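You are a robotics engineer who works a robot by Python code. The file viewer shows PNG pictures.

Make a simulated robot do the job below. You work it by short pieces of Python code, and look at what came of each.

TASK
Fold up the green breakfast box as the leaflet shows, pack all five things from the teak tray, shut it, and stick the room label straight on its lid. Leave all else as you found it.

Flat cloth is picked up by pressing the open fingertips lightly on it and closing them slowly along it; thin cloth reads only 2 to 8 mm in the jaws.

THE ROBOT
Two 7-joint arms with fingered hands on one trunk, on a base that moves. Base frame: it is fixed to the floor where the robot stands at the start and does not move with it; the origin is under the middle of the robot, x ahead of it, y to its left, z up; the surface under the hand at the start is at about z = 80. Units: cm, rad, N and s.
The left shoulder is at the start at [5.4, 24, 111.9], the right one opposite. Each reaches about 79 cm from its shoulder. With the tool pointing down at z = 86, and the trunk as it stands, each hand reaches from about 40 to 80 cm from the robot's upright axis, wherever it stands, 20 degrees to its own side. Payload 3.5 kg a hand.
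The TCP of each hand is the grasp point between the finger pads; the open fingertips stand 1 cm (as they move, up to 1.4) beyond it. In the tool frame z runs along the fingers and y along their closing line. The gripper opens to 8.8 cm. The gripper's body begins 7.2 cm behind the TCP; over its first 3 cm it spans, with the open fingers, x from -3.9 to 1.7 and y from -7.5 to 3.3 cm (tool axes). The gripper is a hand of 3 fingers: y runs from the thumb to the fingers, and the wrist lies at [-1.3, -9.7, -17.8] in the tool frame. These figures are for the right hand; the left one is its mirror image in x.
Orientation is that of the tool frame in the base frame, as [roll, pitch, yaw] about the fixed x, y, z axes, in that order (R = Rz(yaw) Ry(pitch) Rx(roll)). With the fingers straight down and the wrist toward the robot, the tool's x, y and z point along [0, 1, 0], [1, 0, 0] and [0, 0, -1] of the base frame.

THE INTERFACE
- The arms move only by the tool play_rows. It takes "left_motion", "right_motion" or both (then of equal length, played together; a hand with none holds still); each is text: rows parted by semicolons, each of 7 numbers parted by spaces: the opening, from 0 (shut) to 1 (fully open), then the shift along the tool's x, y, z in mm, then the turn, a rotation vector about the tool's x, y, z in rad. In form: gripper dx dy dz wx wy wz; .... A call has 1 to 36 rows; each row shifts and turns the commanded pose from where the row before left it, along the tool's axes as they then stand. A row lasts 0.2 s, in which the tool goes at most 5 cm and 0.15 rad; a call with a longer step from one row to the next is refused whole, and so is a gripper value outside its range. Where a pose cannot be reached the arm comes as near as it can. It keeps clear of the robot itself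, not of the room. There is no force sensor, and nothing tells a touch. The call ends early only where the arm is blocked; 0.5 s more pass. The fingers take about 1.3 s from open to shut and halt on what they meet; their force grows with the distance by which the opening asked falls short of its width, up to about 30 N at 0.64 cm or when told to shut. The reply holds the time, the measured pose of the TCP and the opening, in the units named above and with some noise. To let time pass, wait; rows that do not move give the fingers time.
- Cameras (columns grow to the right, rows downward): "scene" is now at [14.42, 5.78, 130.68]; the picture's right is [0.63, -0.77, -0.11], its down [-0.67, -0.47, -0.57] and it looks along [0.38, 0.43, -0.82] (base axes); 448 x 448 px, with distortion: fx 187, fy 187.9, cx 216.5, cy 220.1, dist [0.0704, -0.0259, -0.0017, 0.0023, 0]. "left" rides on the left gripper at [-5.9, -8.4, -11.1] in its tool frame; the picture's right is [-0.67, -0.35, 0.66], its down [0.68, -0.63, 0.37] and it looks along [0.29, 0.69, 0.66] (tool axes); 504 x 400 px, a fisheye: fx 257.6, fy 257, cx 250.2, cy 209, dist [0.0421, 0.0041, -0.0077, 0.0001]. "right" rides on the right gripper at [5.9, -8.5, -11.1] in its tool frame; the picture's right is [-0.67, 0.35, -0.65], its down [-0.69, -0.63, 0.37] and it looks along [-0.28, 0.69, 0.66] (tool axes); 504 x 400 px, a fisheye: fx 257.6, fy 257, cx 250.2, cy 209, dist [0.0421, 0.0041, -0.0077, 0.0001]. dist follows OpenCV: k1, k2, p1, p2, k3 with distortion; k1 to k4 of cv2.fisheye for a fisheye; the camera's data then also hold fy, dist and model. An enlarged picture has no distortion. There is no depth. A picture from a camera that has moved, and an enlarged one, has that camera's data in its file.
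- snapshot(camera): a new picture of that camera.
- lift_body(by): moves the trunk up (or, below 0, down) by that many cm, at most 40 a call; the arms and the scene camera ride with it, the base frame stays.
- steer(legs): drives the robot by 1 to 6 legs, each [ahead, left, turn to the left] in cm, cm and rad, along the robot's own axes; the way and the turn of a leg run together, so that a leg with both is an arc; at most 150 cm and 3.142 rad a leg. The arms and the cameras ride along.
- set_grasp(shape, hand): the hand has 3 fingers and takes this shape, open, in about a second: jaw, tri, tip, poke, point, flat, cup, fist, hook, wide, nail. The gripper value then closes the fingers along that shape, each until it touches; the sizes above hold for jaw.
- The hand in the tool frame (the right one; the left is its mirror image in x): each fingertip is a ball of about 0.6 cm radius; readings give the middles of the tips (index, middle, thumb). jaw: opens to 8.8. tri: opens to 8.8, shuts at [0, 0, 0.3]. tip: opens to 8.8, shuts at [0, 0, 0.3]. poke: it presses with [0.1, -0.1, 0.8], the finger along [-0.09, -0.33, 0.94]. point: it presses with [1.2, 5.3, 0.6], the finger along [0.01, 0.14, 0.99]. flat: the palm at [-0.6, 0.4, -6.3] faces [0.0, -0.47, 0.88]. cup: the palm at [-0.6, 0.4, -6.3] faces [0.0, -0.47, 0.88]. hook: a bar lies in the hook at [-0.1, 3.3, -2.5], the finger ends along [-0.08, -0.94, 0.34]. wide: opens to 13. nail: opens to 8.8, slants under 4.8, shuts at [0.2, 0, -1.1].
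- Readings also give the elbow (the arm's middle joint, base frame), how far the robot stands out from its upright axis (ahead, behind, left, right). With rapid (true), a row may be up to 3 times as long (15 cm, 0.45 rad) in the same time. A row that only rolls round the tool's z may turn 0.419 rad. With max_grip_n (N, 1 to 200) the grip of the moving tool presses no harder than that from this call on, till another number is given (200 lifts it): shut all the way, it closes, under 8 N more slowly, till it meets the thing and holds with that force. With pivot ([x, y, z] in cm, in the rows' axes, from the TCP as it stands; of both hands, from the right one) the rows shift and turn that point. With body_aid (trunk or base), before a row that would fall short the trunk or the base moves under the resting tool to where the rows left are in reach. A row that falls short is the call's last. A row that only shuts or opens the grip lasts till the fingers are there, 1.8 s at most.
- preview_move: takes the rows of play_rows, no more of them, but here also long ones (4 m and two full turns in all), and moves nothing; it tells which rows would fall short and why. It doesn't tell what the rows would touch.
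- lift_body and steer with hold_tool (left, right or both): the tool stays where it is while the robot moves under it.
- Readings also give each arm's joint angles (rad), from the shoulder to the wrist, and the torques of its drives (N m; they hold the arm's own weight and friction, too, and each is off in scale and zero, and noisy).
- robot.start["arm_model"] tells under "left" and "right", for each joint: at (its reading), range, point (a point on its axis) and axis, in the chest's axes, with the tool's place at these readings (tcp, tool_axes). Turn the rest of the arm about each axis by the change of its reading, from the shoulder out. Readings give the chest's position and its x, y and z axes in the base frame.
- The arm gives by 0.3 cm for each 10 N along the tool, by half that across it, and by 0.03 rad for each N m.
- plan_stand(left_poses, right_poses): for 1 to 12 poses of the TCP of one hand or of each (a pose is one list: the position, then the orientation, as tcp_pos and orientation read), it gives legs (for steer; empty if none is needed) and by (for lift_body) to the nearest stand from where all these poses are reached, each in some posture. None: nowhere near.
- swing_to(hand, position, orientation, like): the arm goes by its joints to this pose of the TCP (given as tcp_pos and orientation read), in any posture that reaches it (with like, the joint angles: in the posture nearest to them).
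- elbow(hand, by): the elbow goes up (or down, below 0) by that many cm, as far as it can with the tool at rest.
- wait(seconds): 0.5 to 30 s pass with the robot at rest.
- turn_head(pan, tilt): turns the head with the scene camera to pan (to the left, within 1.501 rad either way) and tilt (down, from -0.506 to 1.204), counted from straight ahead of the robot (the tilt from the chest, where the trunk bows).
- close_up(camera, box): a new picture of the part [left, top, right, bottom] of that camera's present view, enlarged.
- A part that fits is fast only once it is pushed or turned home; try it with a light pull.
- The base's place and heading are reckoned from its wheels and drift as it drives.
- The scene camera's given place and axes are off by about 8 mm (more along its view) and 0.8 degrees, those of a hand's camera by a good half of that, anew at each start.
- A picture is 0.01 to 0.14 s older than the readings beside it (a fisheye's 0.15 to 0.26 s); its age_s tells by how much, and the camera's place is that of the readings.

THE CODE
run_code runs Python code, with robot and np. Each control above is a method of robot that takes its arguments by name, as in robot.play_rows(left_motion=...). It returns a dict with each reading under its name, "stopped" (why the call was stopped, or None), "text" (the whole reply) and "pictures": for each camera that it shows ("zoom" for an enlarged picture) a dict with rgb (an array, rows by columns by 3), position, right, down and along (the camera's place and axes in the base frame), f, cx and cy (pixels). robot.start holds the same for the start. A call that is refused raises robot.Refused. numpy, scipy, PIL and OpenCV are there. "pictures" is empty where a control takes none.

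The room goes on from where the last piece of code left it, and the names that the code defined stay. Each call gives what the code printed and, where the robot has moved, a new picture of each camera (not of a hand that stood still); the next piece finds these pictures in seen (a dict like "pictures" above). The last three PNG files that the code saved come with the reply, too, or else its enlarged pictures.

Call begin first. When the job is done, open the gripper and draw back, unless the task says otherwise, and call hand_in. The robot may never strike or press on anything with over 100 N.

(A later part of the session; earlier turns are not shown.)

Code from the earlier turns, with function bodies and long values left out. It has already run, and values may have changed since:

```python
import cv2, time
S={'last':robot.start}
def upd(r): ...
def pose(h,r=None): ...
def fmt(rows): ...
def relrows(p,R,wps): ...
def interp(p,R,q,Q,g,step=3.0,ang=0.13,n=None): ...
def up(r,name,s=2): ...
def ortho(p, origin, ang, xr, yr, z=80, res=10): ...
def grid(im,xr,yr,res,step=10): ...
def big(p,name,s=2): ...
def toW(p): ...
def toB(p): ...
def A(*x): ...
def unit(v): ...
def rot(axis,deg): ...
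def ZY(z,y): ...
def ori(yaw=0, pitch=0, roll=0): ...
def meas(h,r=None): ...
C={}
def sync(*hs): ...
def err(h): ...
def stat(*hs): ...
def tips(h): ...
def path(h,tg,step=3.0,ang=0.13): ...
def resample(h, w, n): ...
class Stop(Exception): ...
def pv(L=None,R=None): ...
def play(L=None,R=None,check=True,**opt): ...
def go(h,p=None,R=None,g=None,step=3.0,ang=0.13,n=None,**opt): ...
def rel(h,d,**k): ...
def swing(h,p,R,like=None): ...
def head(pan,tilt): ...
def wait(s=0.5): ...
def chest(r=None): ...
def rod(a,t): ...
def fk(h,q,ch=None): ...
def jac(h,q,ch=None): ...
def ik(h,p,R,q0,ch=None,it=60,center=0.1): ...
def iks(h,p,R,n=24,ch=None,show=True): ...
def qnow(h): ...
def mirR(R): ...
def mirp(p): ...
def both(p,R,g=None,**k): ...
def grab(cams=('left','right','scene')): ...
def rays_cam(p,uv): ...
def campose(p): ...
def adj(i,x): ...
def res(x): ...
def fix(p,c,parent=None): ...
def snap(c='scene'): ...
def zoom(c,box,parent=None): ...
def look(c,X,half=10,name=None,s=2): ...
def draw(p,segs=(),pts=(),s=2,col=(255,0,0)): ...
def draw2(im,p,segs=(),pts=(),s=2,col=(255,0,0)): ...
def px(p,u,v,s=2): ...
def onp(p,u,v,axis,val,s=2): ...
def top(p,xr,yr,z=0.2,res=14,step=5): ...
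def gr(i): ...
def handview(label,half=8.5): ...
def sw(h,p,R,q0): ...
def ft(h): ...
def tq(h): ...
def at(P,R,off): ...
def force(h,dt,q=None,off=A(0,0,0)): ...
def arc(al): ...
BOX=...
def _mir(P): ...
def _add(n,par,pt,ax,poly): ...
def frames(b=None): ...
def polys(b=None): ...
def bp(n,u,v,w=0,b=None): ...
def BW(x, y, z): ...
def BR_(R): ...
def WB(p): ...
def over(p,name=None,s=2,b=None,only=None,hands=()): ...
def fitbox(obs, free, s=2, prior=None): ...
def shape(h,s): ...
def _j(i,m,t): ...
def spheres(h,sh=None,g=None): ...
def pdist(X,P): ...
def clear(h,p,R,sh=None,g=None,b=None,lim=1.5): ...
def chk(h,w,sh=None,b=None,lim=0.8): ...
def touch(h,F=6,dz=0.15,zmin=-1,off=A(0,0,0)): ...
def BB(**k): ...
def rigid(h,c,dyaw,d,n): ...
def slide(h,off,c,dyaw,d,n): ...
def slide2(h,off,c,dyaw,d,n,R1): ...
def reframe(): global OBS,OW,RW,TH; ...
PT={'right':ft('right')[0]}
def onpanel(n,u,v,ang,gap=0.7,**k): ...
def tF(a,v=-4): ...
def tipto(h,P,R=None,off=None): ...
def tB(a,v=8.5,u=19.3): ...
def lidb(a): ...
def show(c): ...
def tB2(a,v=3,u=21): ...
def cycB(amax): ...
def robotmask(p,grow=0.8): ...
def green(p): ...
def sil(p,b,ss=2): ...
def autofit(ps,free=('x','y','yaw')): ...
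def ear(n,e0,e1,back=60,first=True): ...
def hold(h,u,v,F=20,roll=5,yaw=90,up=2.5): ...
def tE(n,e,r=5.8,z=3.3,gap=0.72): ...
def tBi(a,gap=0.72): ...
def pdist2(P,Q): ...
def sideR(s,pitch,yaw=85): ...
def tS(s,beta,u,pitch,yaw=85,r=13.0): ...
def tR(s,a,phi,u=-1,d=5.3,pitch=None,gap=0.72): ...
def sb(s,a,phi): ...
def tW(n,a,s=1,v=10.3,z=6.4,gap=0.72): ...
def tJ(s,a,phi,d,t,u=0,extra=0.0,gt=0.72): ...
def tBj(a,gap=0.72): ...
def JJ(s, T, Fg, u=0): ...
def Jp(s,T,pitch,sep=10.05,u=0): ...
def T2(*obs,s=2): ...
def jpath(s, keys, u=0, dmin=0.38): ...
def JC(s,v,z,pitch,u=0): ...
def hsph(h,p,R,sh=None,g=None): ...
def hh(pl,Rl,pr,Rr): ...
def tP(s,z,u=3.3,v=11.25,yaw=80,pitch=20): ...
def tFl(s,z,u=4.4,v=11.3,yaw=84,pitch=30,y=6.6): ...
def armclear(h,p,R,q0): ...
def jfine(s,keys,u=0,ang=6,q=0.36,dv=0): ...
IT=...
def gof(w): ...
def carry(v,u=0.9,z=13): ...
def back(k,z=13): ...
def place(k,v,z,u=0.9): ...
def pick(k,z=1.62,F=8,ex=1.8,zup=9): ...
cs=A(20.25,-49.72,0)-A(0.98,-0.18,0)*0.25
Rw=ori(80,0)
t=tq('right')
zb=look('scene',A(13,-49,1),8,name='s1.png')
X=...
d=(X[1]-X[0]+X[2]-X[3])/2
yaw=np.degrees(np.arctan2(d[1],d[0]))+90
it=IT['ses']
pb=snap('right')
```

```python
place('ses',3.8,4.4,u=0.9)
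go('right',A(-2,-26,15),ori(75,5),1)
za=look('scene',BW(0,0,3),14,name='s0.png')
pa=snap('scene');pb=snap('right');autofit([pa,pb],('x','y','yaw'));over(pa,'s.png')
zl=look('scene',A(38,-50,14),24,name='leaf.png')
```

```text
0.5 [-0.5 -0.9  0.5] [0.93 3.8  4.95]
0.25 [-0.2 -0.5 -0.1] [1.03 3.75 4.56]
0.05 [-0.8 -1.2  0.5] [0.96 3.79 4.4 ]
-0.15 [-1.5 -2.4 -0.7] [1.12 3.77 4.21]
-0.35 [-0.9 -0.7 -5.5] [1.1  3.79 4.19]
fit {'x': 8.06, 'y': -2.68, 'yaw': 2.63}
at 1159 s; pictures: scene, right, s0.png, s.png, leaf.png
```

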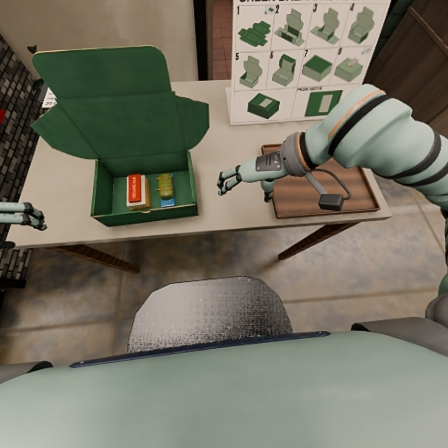

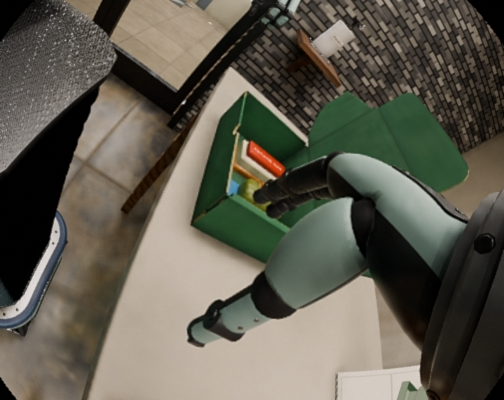

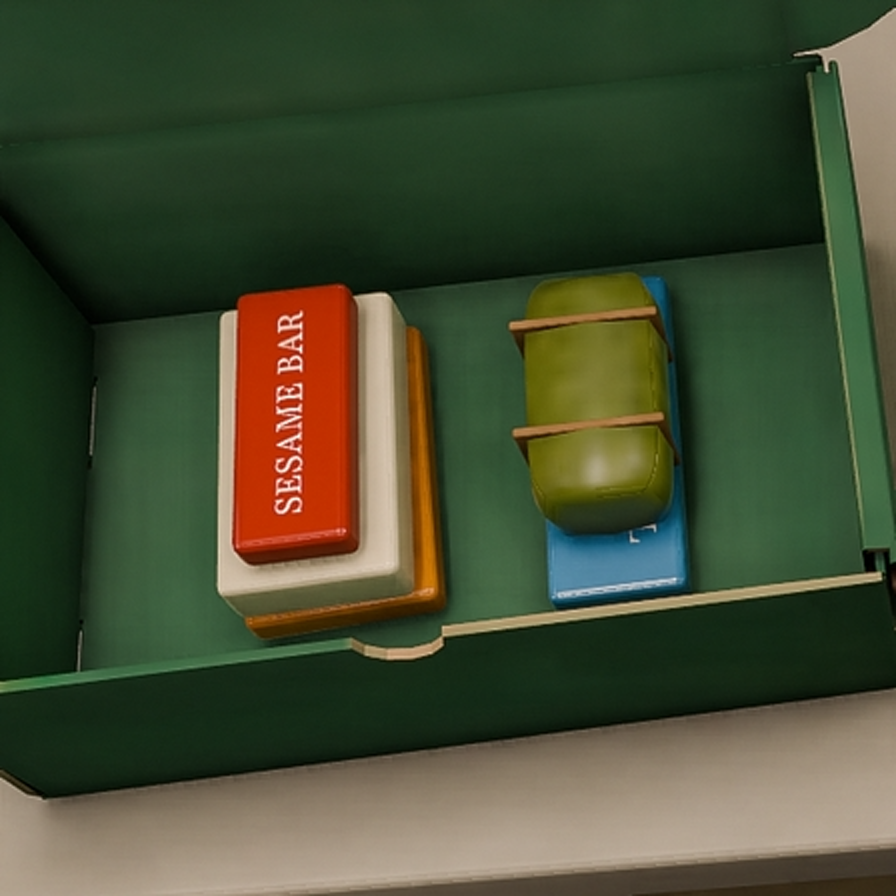

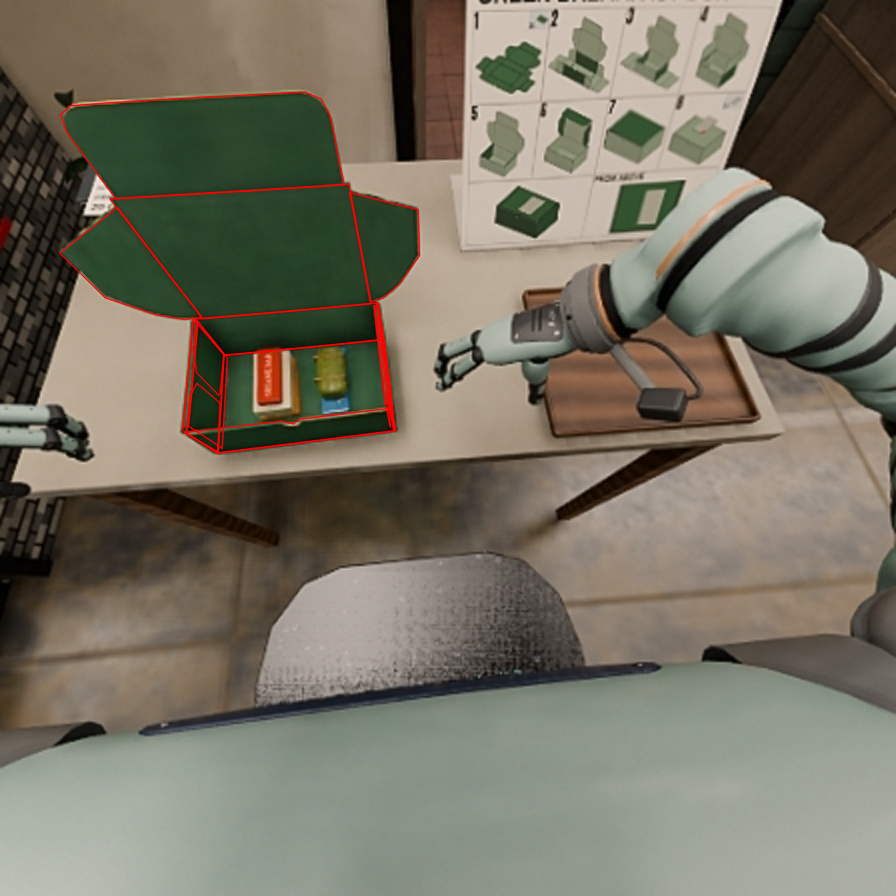

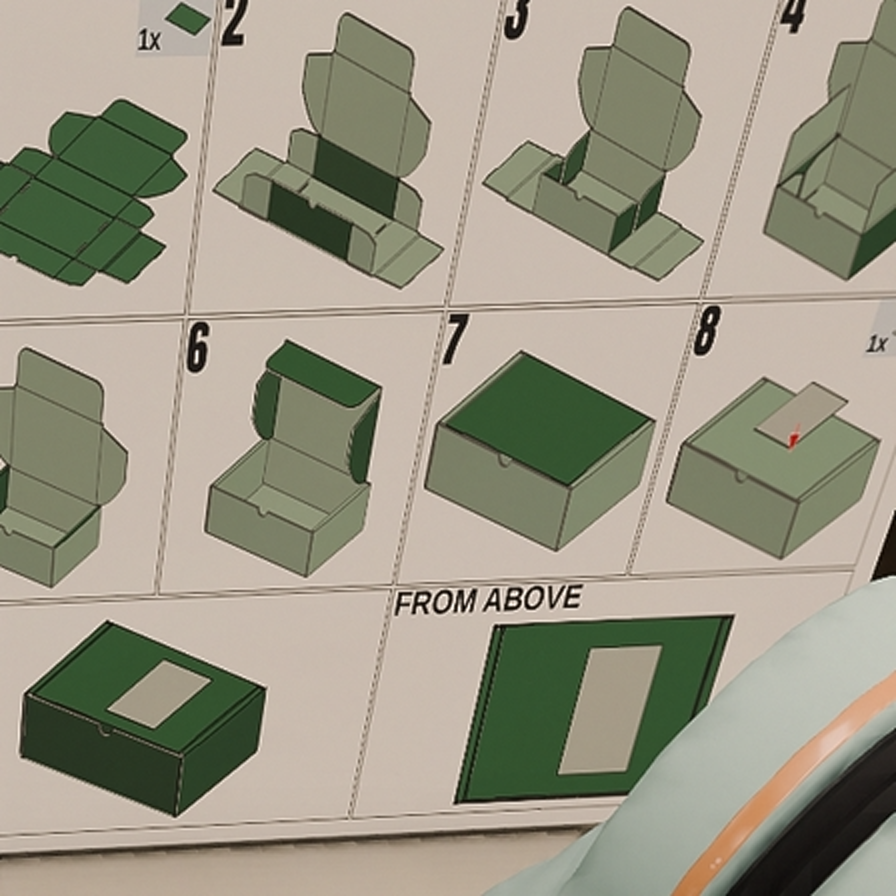

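```python
go('right',A(-8,-27,14),ori(60,25),1,max_grip_n=200)
head(-0.4,0.7)
pa=snap('scene');big(pa,'s.png')
X=onp(pa,0,0,'z',0)
zl=look('scene',A(36,-58,7),9,name='leaf.png')
```

```text
right hand would fall short: row 1, 2, 3, 4 (row 1: joint 4 at its end (1 is at the shoulder); short by 0.5 cm and 0.035 rad; the last pose is in reach with the trunk moved by 10.0 cm; with body_aid the robot looks for a place from which the rows are in reach)
right fingertips at the last pose, as now bent (base frame): [[22.8, 1.5, 95.8], [24.3, 1.4, 95.8], [22.4, -7.5, 91.7]]
Traceback (most recent call last):
  File "code160", line 1, in <module>
    go('right',A(-8,-27,14),ori(60,25),1,max_grip_n=200)
    ~~^^^^^^^^^^^^^^^^^^^^^^^^^^^^^^^^^^^^^^^^^^^^^^^^^^
Stop: preview
at 1161 s; pictures: scene
```

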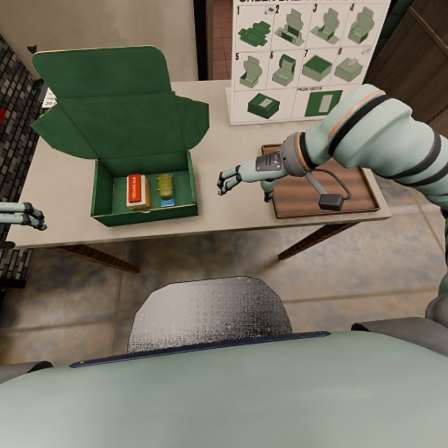

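```python
go('right',A(0,-44,12),ori(80,25),1,max_grip_n=200)
head(-0.45,0.7)
pa=snap('scene');big(pa,'s.png')
zl=look('scene',A(35.5,-58,6),9,name='leaf.png')
```

```text
at 1168 s; pictures: scene, right, s.png, leaf.png
```

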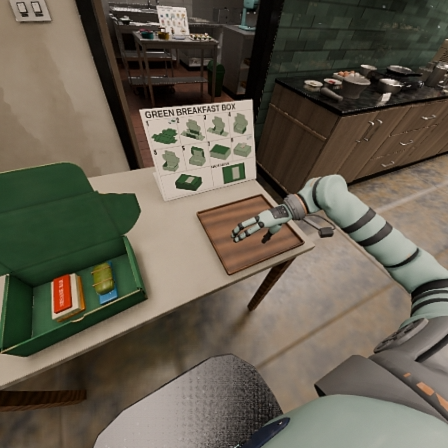

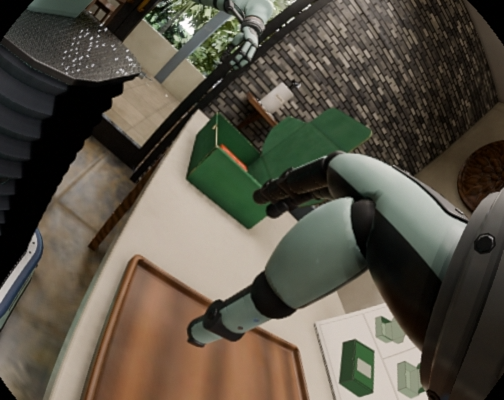

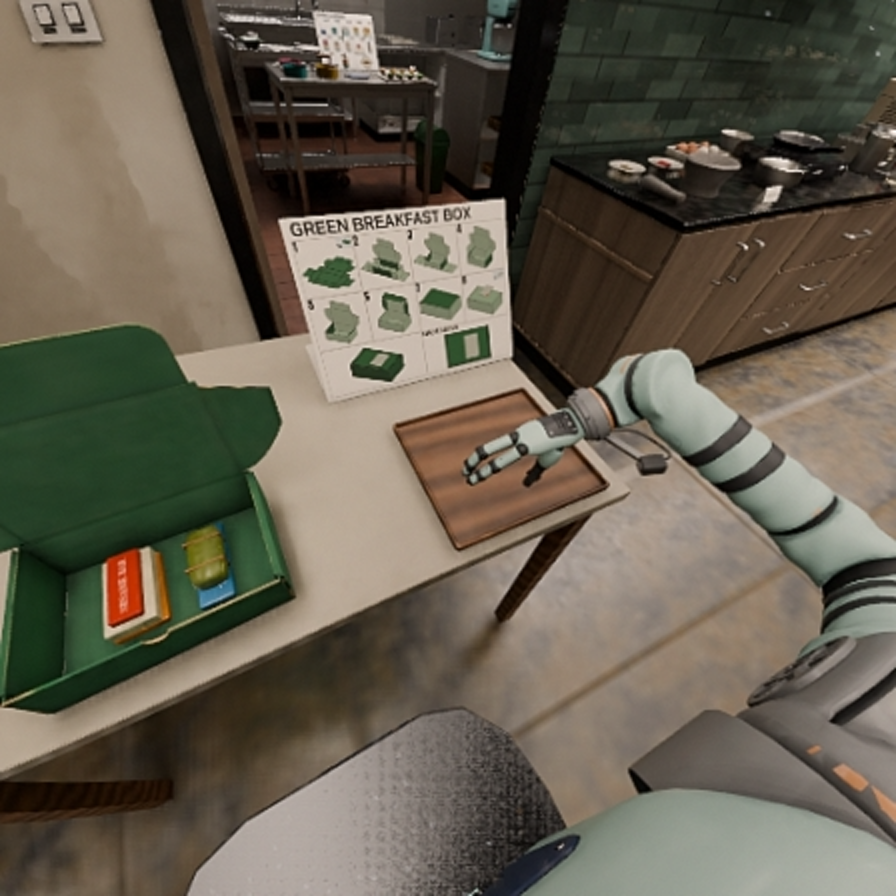

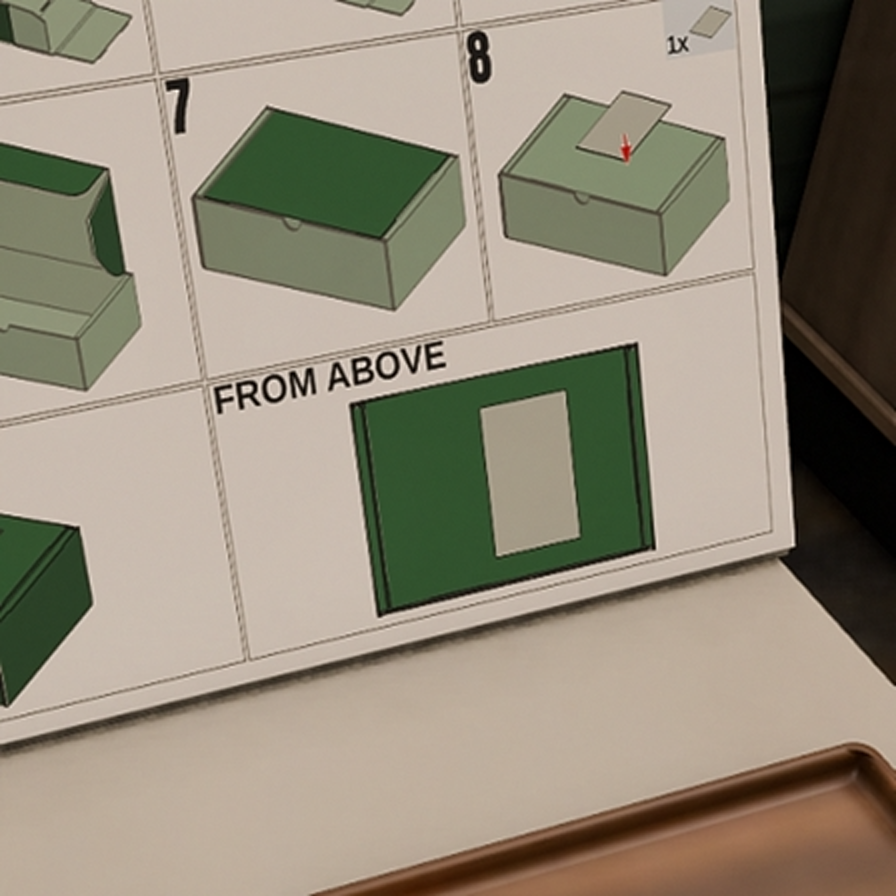

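```python
H=cv2.getPerspectiveTransform(np.float32([(351,404),(638,344),(655,548),(379,616)]),np.float32([(8.05,12.4),(8.05,-12.4),(-8.05,-12.4),(-8.05,12.4)]))
LB=cv2.perspectiveTransform(np.float32([[(480,408),(566,390),(580,536),(496,556)]]),H)[0];print(LB.round(2),LB.mean(0))
play(R=path('right',[(A(-2,-42,16),ori(75,20),1)]))
upd(robot.steer(legs=[[0,14.5,0]]));sync()
head(0,0.85)
print(S['last']['stopped']);stat();print(chest())
pa=snap('scene');pb=snap('right');pl_=snap('left')
autofit([pa,pl_,pb],('x','y','yaw'));autofit([pa,pl_,pb],('WL','B','LID'))
over(pa,'s.png');over(pb,'r.png');over(pl_,'l.png')
```

```text
[[ 5.78  1.85]
 [ 5.75 -5.68]
 [-5.65 -5.68]
 [-5.64  1.88]] [ 0.06 -1.91]
None
left p [-7.97 27.05 18.27] z [ 0.09 -0.15 -0.99] y [ 0.49 -0.85  0.17] err [ 0.05 -0.28  0.04] [ 0.16 -0.04  0.06] w 4.18 
    q [-0.47  1.23  0.84  2.47 -1.55  1.35  2.24] elb [-38.03  50.73  26.23]
right p [ -2.08 -27.56  15.9 ] z [ 0.09  0.33 -0.94] y [0.25 0.91 0.34] err [-0.01 -0.14 -0.11] [ 0.11 -0.03  0.  ] w 8.1 
    q [ 0.    1.19  0.3   2.26  2.4  -1.35 -0.41] elb [-29.64 -54.68  20.94]
(array([-34.28,  -2.31,  32.26]), array([[ 0.99,  0.  ,  0.17],
       [-0.  ,  1.  , -0.  ],
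       [-0.17, -0.  ,  0.99]]))
fit {'x': 7.92, 'y': -2.41, 'yaw': 3.17}
fit {'WL': 21.1, 'B': 87.14, 'LID': 0.33}
at 1175 s; pictures: scene, right, left, s.png, r.png, l.png
```

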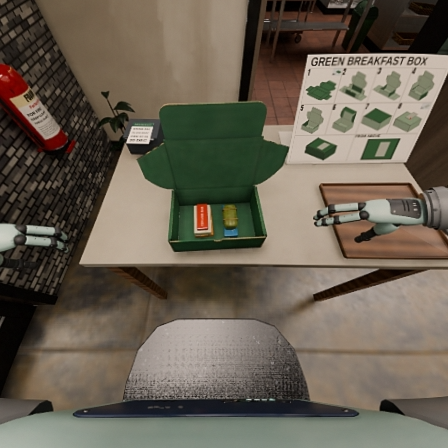

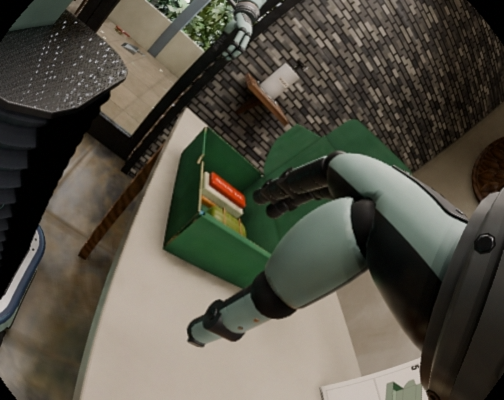

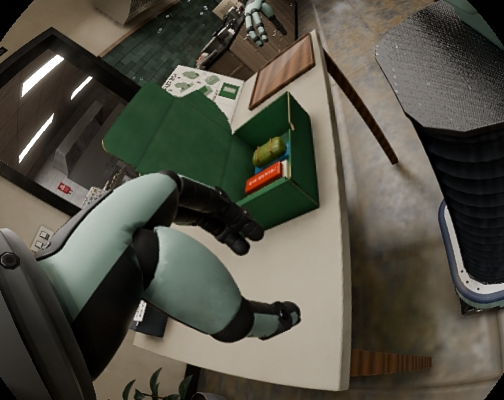

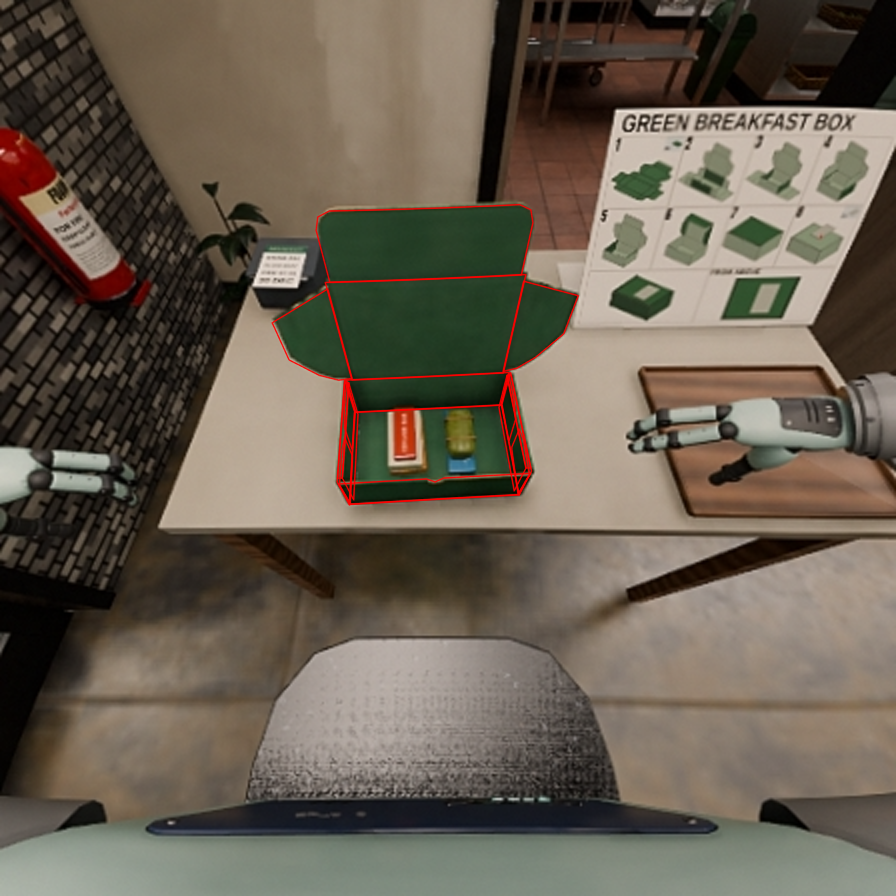

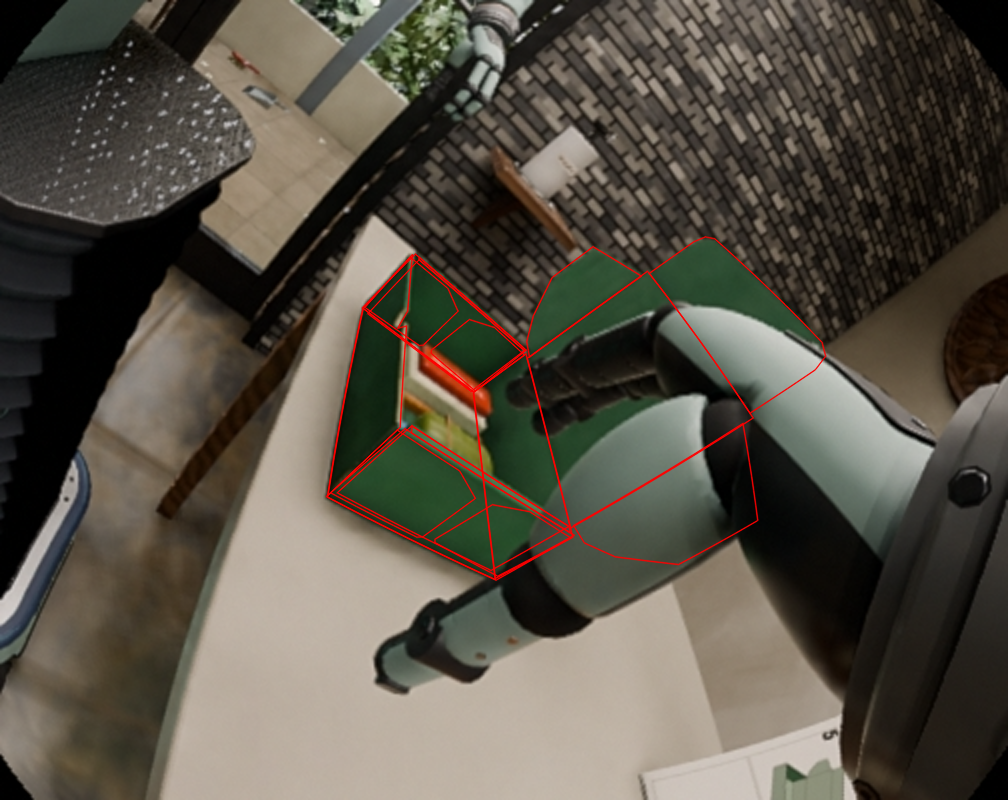

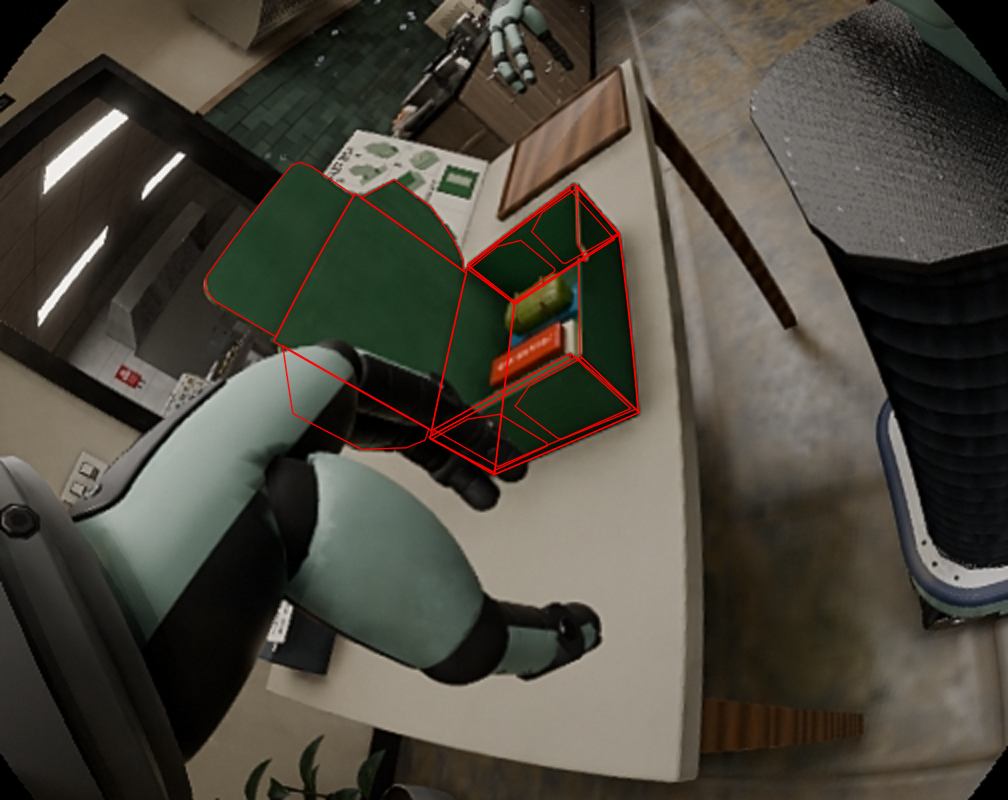

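```python
ey=BR_(np.eye(3))[:,1];ex_=BR_(np.eye(3))[:,0]
PTP={'right':A(1.22,5.36,-0.09),'left':A(-1.2,5.3,-0.07)}
def tWg(s,be,h=7.0,r=5.5,pitch=50,yaw=None,gap=0.72,lam=None):
    hd='left' if s>0 else 'right';n='WL' if s>0 else 'WR'
    yaw=np.interp(be,[0,40,120],[88,85,85]) if yaw is None else yaw
    R=sideR(s,pitch,yaw);b=BB(**{n:be}) if lam is None else BB(**{n:be,'LID':lam})
    return (at(bp(n,15.53+h,s*(11.1+r),-gap,b),R,PTP[hd]),R,1)
def tT(h,T,lam=0,r=5.5,v=3.5,lead=None,yaw=0):
    s=1 if h=='left' else -1;b=BB(T=T,LID=lam)
    ang=T+lam+BOX['B']-90
    pitch=np.interp(ang,[0,50,110],[8,50,92]) if lead is None else ang+lead
    R=BR_(ori(-s*yaw,pitch));return (at(bp('T',31.13+r,s*v,0,b),R,A(0,0,0.3)),R)
QG={'left':[A(0.1,0.8,-0.3,1.7,-0.8,1.5,0.7),A(0.4,0.7,-0.2,1.7,-2.4,1.4,0.8),A(1.3,0.75,-1.25,1.4,-1.48,0.87,2.04),qnow('left')],'right':[qnow('right'),A(0.4,0.7,-0.2,1.7,2.4,-1.4,-0.8)]}
for s,h in [(1,'left'),(-1,'right')]:
  for be in [-8,20,60,115]:
    p,R,_=tWg(s,be);n='WL' if s>0 else 'WR'
    print(h,be,clear(h,p,R,sh='point',b=BB(**{n:max(be,0)}),lim=0.8),[(ik(h,p,R,q0)[0].round(1),round(ik(h,p,R,q0)[1],1)) for q0 in QG[h][:2]])
for h in ['right','left']:
  for T in [0,50,110]:
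    p,R=tT(h,T)
    print(h,T,p.round(1),clear(h,p,R,sh='jaw',g=0.03,b=BB(T=T,WL=90,WR=90),lim=0.8),[(ik(h,p,R,q0)[0].round(1),round(ik(h,p,R,q0)[1],1)) for q0 in [qnow(h),QG[h][0]]])
```

```text
left -8 {} [(array([ 0.8,  0.9, -0.6,  1.2, -0.9,  1.5,  1. ]), np.float64(0.0)), (array([ 0.8,  0.8, -0.4,  1.1, -1.2,  1.6,  1.1]), np.float64(0.0))]
left 20 {'WL:idx': 0.1} [(array([ 0.7,  1. , -0.6,  1.3, -0.8,  1.4,  1.1]), np.float64(0.0)), (array([ 0.6,  0.8, -0.3,  1.3, -1.2,  1.5,  1.2]), np.float64(0.0))]
left 60 {'WL:idx': 0.0} [(array([ 0.6,  1. , -0.5,  1.6, -0.8,  1.2,  1.2]), np.float64(0.0)), (array([ 0.5,  0.8, -0.2,  1.6, -1.3,  1.4,  1.4]), np.float64(0.0))]
left 115 {'WL:idx': -0.1} [(array([ 0.6,  1. , -0.6,  1.7, -0.8,  1. ,  1.3]), np.float64(0.0)), (array([ 0.5,  0.7, -0.2,  1.7, -1.4,  1.3,  1.5]), np.float64(0.0))]
right -8 {} [(array([ 0.9,  0.4,  0.3,  0.8,  2.5, -2.3, -0.6]), np.float64(0.0)), (array([ 0.9,  0.4,  0.3,  0.8,  2.5, -2.3, -0.6]), np.float64(0.0))]
right 20 {'WR:idx': 0.2} [(array([ 0.8,  0.4,  0.2,  1.1,  2.6, -2.1, -0.6]), np.float64(0.0)), (array([ 0.8,  0.4,  0.2,  1.1,  2.6, -2.1, -0.6]), np.float64(0.0))]
right 60 {'WR:idx': 0.1} [(array([ 0.6,  0.4,  0.2,  1.4,  2.5, -2. , -0.6]), np.float64(0.0)), (array([ 0.6,  0.4,  0.2,  1.4,  2.5, -2. , -0.6]), np.float64(0.0))]
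right 115 {'WR:idx': -0.1} [(array([ 0.6,  0.4,  0.1,  1.5,  2.4, -1.8, -0.6]), np.float64(0.0)), (array([ 0.6,  0.4,  0.1,  1.5,  2.4, -1.8, -0.6]), np.float64(0.0))]
right 0 [17.4 -5.4 29.1] {'T:idx': 0.1, 'T:mid': 0.1, 'T:thumb': -0.0} [(array([ 2. ,  0.8, -1.3,  1.8,  1.7, -1.7,  1.9]), np.float64(0.0)), (array([ 2. ,  0.8, -1.3,  1.8,  1.7, -1.7,  1.9]), np.float64(0.0))]
right 50 [12.9 -5.6 27.2] {'T:idx': 0.1, 'T:mid': 0.1, 'T:thumb': 0.0} [(array([ 0.8,  0.1, -0.6,  2.3,  0.1, -1.9,  1.2]), np.float64(0.0)), (array([ 0.8,  0.1, -0.6,  2.3,  0.1, -1.9,  1.2]), np.float64(0.0))]
right 110 [11.6 -5.7 21.7] {'T:idx': -0.0, 'T:mid': -0.0, 'T:thumb': 0.1} [(array([ 0.2, -0. , -0.6,  2. ,  0.9,  0.6, -1.6]), np.float64(0.0)), (array([ 0.2, -0. , -0.6,  2. ,  0.9,  0.6, -1.6]), np.float64(0.0))]
left 0 [17.   1.6 29.1] {'T:idx': 0.1, 'T:mid': 0.1, 'T:thumb': -0.0} [(array([-1.2,  2.6,  2.2,  1.9, -2.9,  2.3,  3. ]), np.float64(36.1)), (array([ 2. ,  0.9, -1.4,  1.9,  1.7, -1.8,  2.1]), np.float64(0.0))]
left 50 [12.6  1.4 27.2] {'T:idx': 0.1, 'T:mid': 0.1, 'T:thumb': 0.0} [(array([ 1.1,  0.8, -0.7,  2.5, -2.9,  2.1,  3. ]), np.float64(46.7)), (array([ 0.8,  0. , -0.6,  2.3, -0. , -2. ,  1.2]), np.float64(0.0))]
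left 110 [11.3  1.3 21.7] {'T:idx': -0.0, 'T:mid': -0.0, 'T:thumb': 0.1} [(array([ 0.4,  0.2, -0.8,  2. , -1.4, -1.2,  1.8]), np.float64(0.0)), (array([ 0.2, -0.1, -0.6,  2. ,  0.9,  0.7, -1.7]), np.float64(0.0))]
at 1175 s; pictures: none, as the robot has not moved
```

```python
p,R=tT('right',0)
w=path('right',[(A(4,-20,30),ori(40,15),0.45),(p+A(-1,0,6),R,0.45),(p+A(0,0,3),R,0.45)]);chk('right',w,lim=0.5);play(R=w)
shape('left','point')
pl0,Rl0,_=tWg(1,-8)
sw('left',A(8,28,20),sideR(1,45,80),A(0.5,0.8,0.0,1.7,2.5,-1.8,-0.6))
PT['left']=ft('left')[0];print(PT['left']);stat()
pb=snap('right');over(pb,'r.png',hands=('right',))
pl_=snap('left');over(pl_,'l.png',hands=('right',))
```

```text
clear right {}
sw left [ 0.41  0.75  0.42  1.69  2.69 -1.91 -0.36] e 0.00 m 0.17 elb [-19.8   42.07  11.82]
[-1.21  5.31  0.07]
left p [ 7.98 28.12 20.08] z [ 0.16 -0.69 -0.71] y [ 0.16 -0.69  0.71] err [-0.02  0.12  0.08] [ 0.09  0.08 -0.17] w 0.0 
    q [ 0.41  1.63 -0.42  1.72 -0.37  1.27  1.05] elb [-23.26  51.33  31.88]
right p [17.36 -5.49 32.18] z [ 0.14  0.01 -0.99] y [0.99 0.05 0.14] err [-0.06 -0.11  0.12] [ 0.18 -0.22 -0.02] w 3.9 
    q [ 1.9   0.83 -1.08  1.82  1.77 -1.96  1.95] elb [ -0.72 -34.96  41.67]
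at 1185 s; pictures: scene, right, left, r.png, l.png
```

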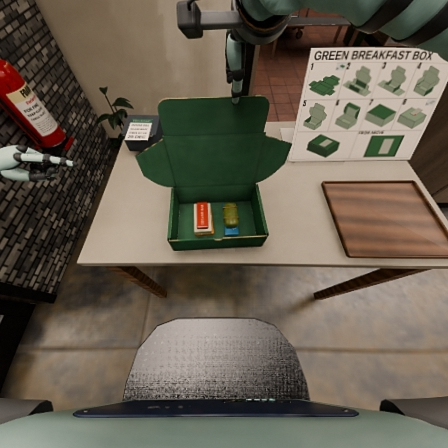

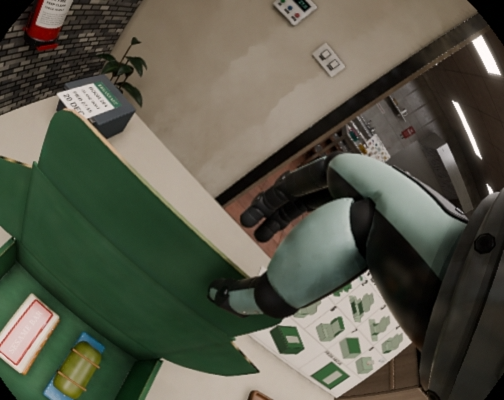

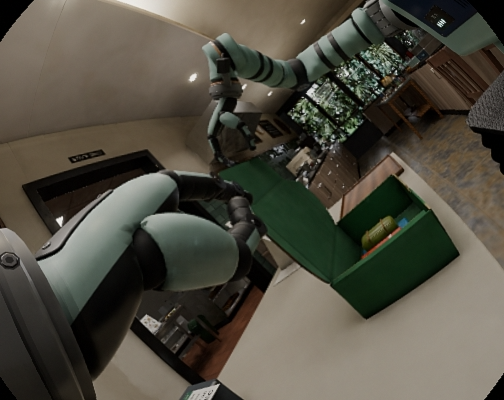

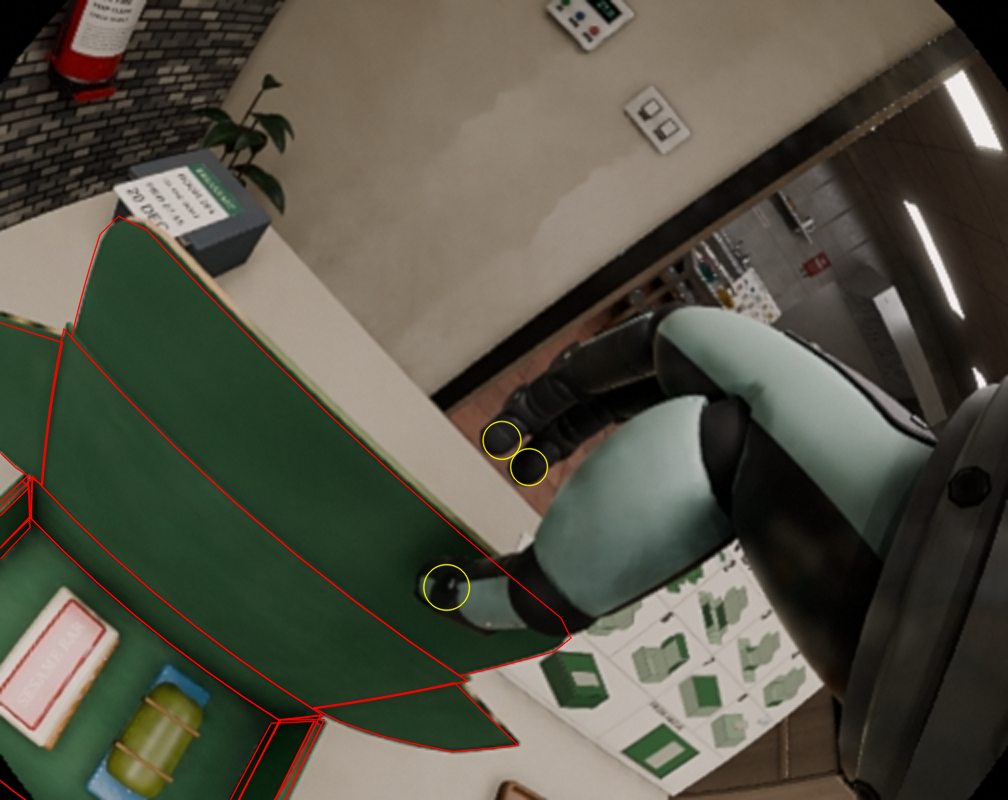

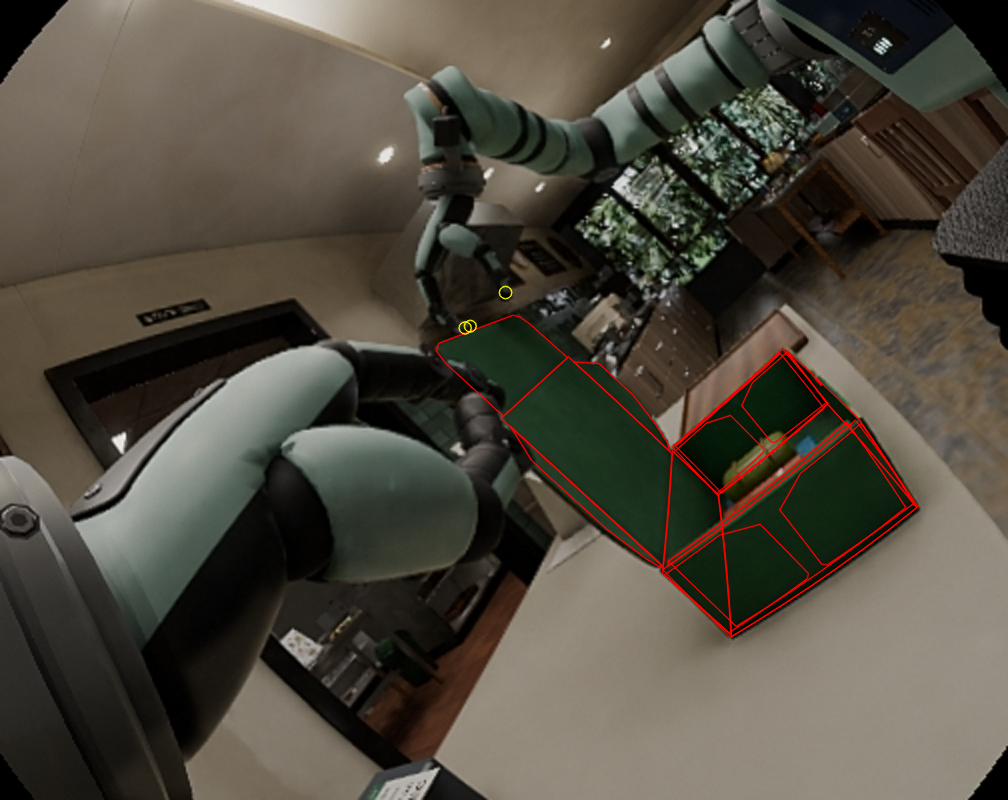

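```python
p,R=tT('right',0,lead=3);go('right',p-ex_*0.1,R,0.45,n=3,check=False)
go('right',g=0.0,n=1,check=False,max_grip_n=24);wait(0.5);t2=tq('right')
rel('right',(0,0,-0.55),n=3,check=False);wait(0.5);print(force('right',tq('right')-t2).round(1));stat('right')
PTP['left']=PT['left']
p0,R0,_=tWg(1,0)
w=path('left',[(p0+ey*6+A(-3,0,2),R0,1),(p0+ey*5+A(0,0,1),R0,1),tWg(1,2)]);chk('left',w,lim=0.5);play(L=w)
stat('left');print(WB(tips('left')[0]).round(2))
pb=snap('right');over(pb,'r.png',hands=('left',))
pl_=snap('left');over(pl_,'l.png',hands=('left',))
```

```text
[-2.3 -0.3 -7.9]
right p [17.38 -5.77 29.04] z [ 0.01  0.01 -1.  ] y [1.   0.05 0.01] err [ 0.02 -0.37  0.53] [ 0.36 -0.28 -0.08] w 0.01 
    q [ 1.86  0.8  -1.1   1.75  1.84 -1.94  1.91] elb [ -0.26 -34.42  40.6 ]
clear left {}
left p [17.21 18.24 10.83] z [ 0.07 -0.77 -0.64] y [ 0.06 -0.64  0.77] err [ 0.19 -0.01  0.19] [-0.23  0.04 -0.06] w 0.0 
    q [ 0.84  1.03 -0.73  1.25 -0.73  1.4   1.01] elb [-11.46  43.8   20.8 ]
[ 9.34 16.62 14.87]
at 1192 s; pictures: scene, right, left, r.png, l.png
```

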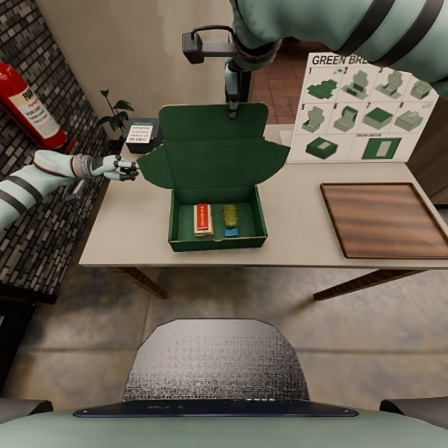

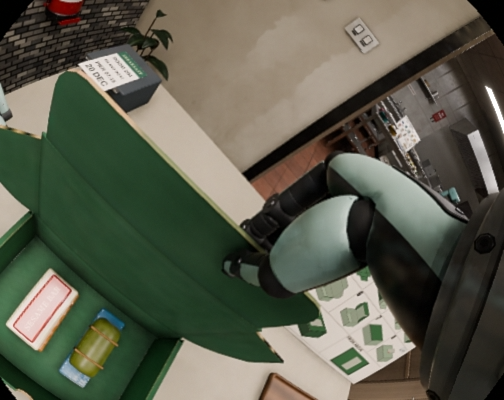

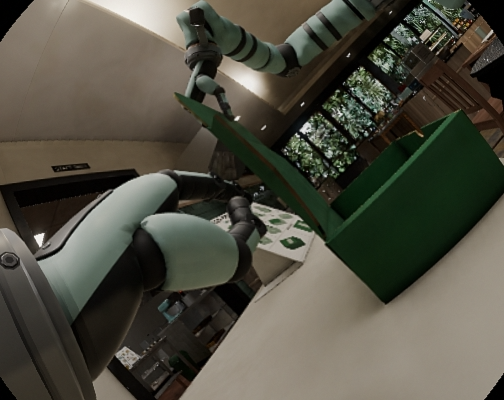

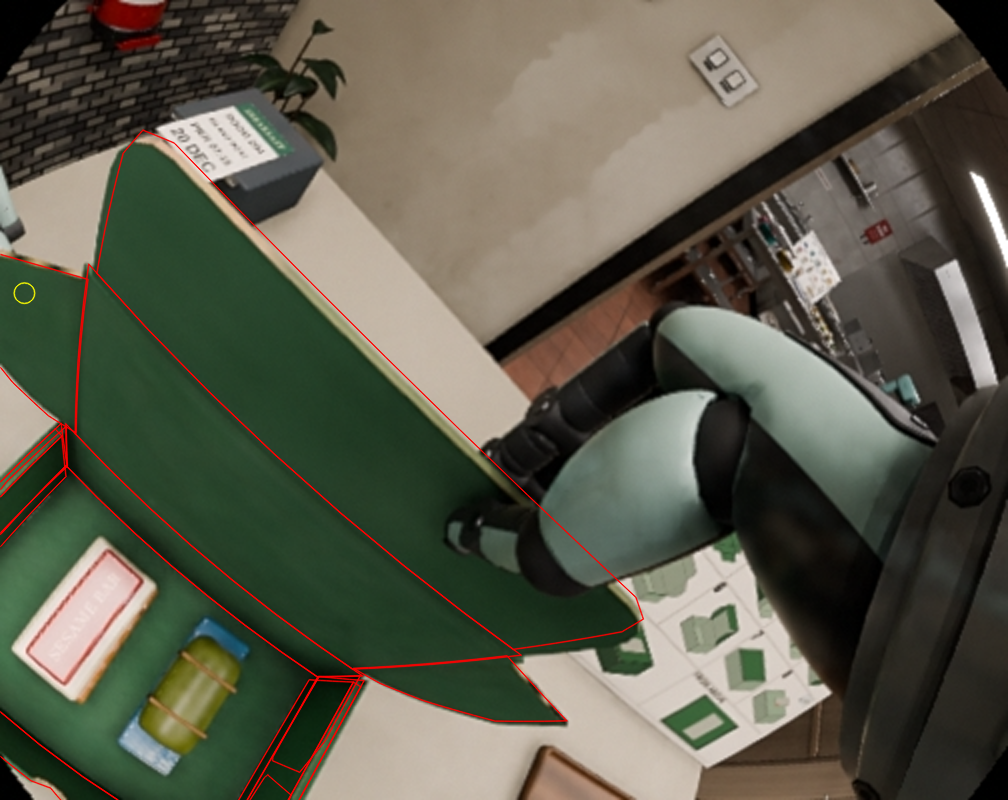

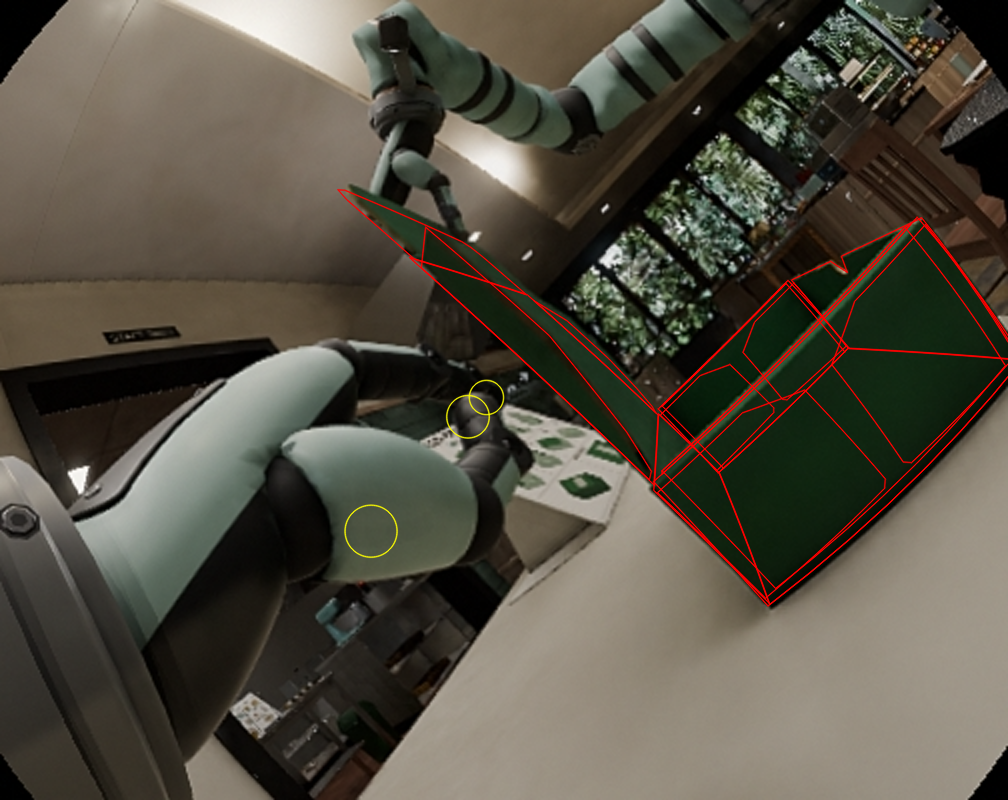

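```python
rel('right',(0,0,-0.3),n=2,check=False)
w=path('left',[tWg(1,be)+(1,) for be in np.arange(10,76,5)]);play(L=w);wait(0.5)
BOX['WL']=75
pa=snap('scene');pb=snap('right');pl_=snap('left')
over(pb,'r.png',hands=('left',));over(pl_,'l.png',hands=('left',));over(pa,'s.png')
print(force('right',tq('right')-t2).round(1));stat()
```

```text
[ -3.4  -0.9 -12.7]
left p [11.31 14.62 10.95] z [ 0.1  -0.76 -0.64] y [ 0.09 -0.63  0.77] err [-0.07  0.04  0.06] [-0.3   0.07 -0.39] w 8.04 
    q [ 0.65  1.13 -0.66  1.65 -0.62  1.06  1.15] elb [-15.9   46.22  20.25]
right p [17.43 -5.6  28.96] z [ 0.01  0.01 -1.  ] y [1.   0.05 0.01] err [ 0.07 -0.21  0.75] [ 0.36 -0.28 -0.08] w 0.01 
    q [ 1.84  0.8  -1.1   1.76  1.82 -1.93  1.9 ] elb [ -0.22 -34.66  40.81]
at 1197 s; pictures: scene, left, r.png, l.png, s.png
```

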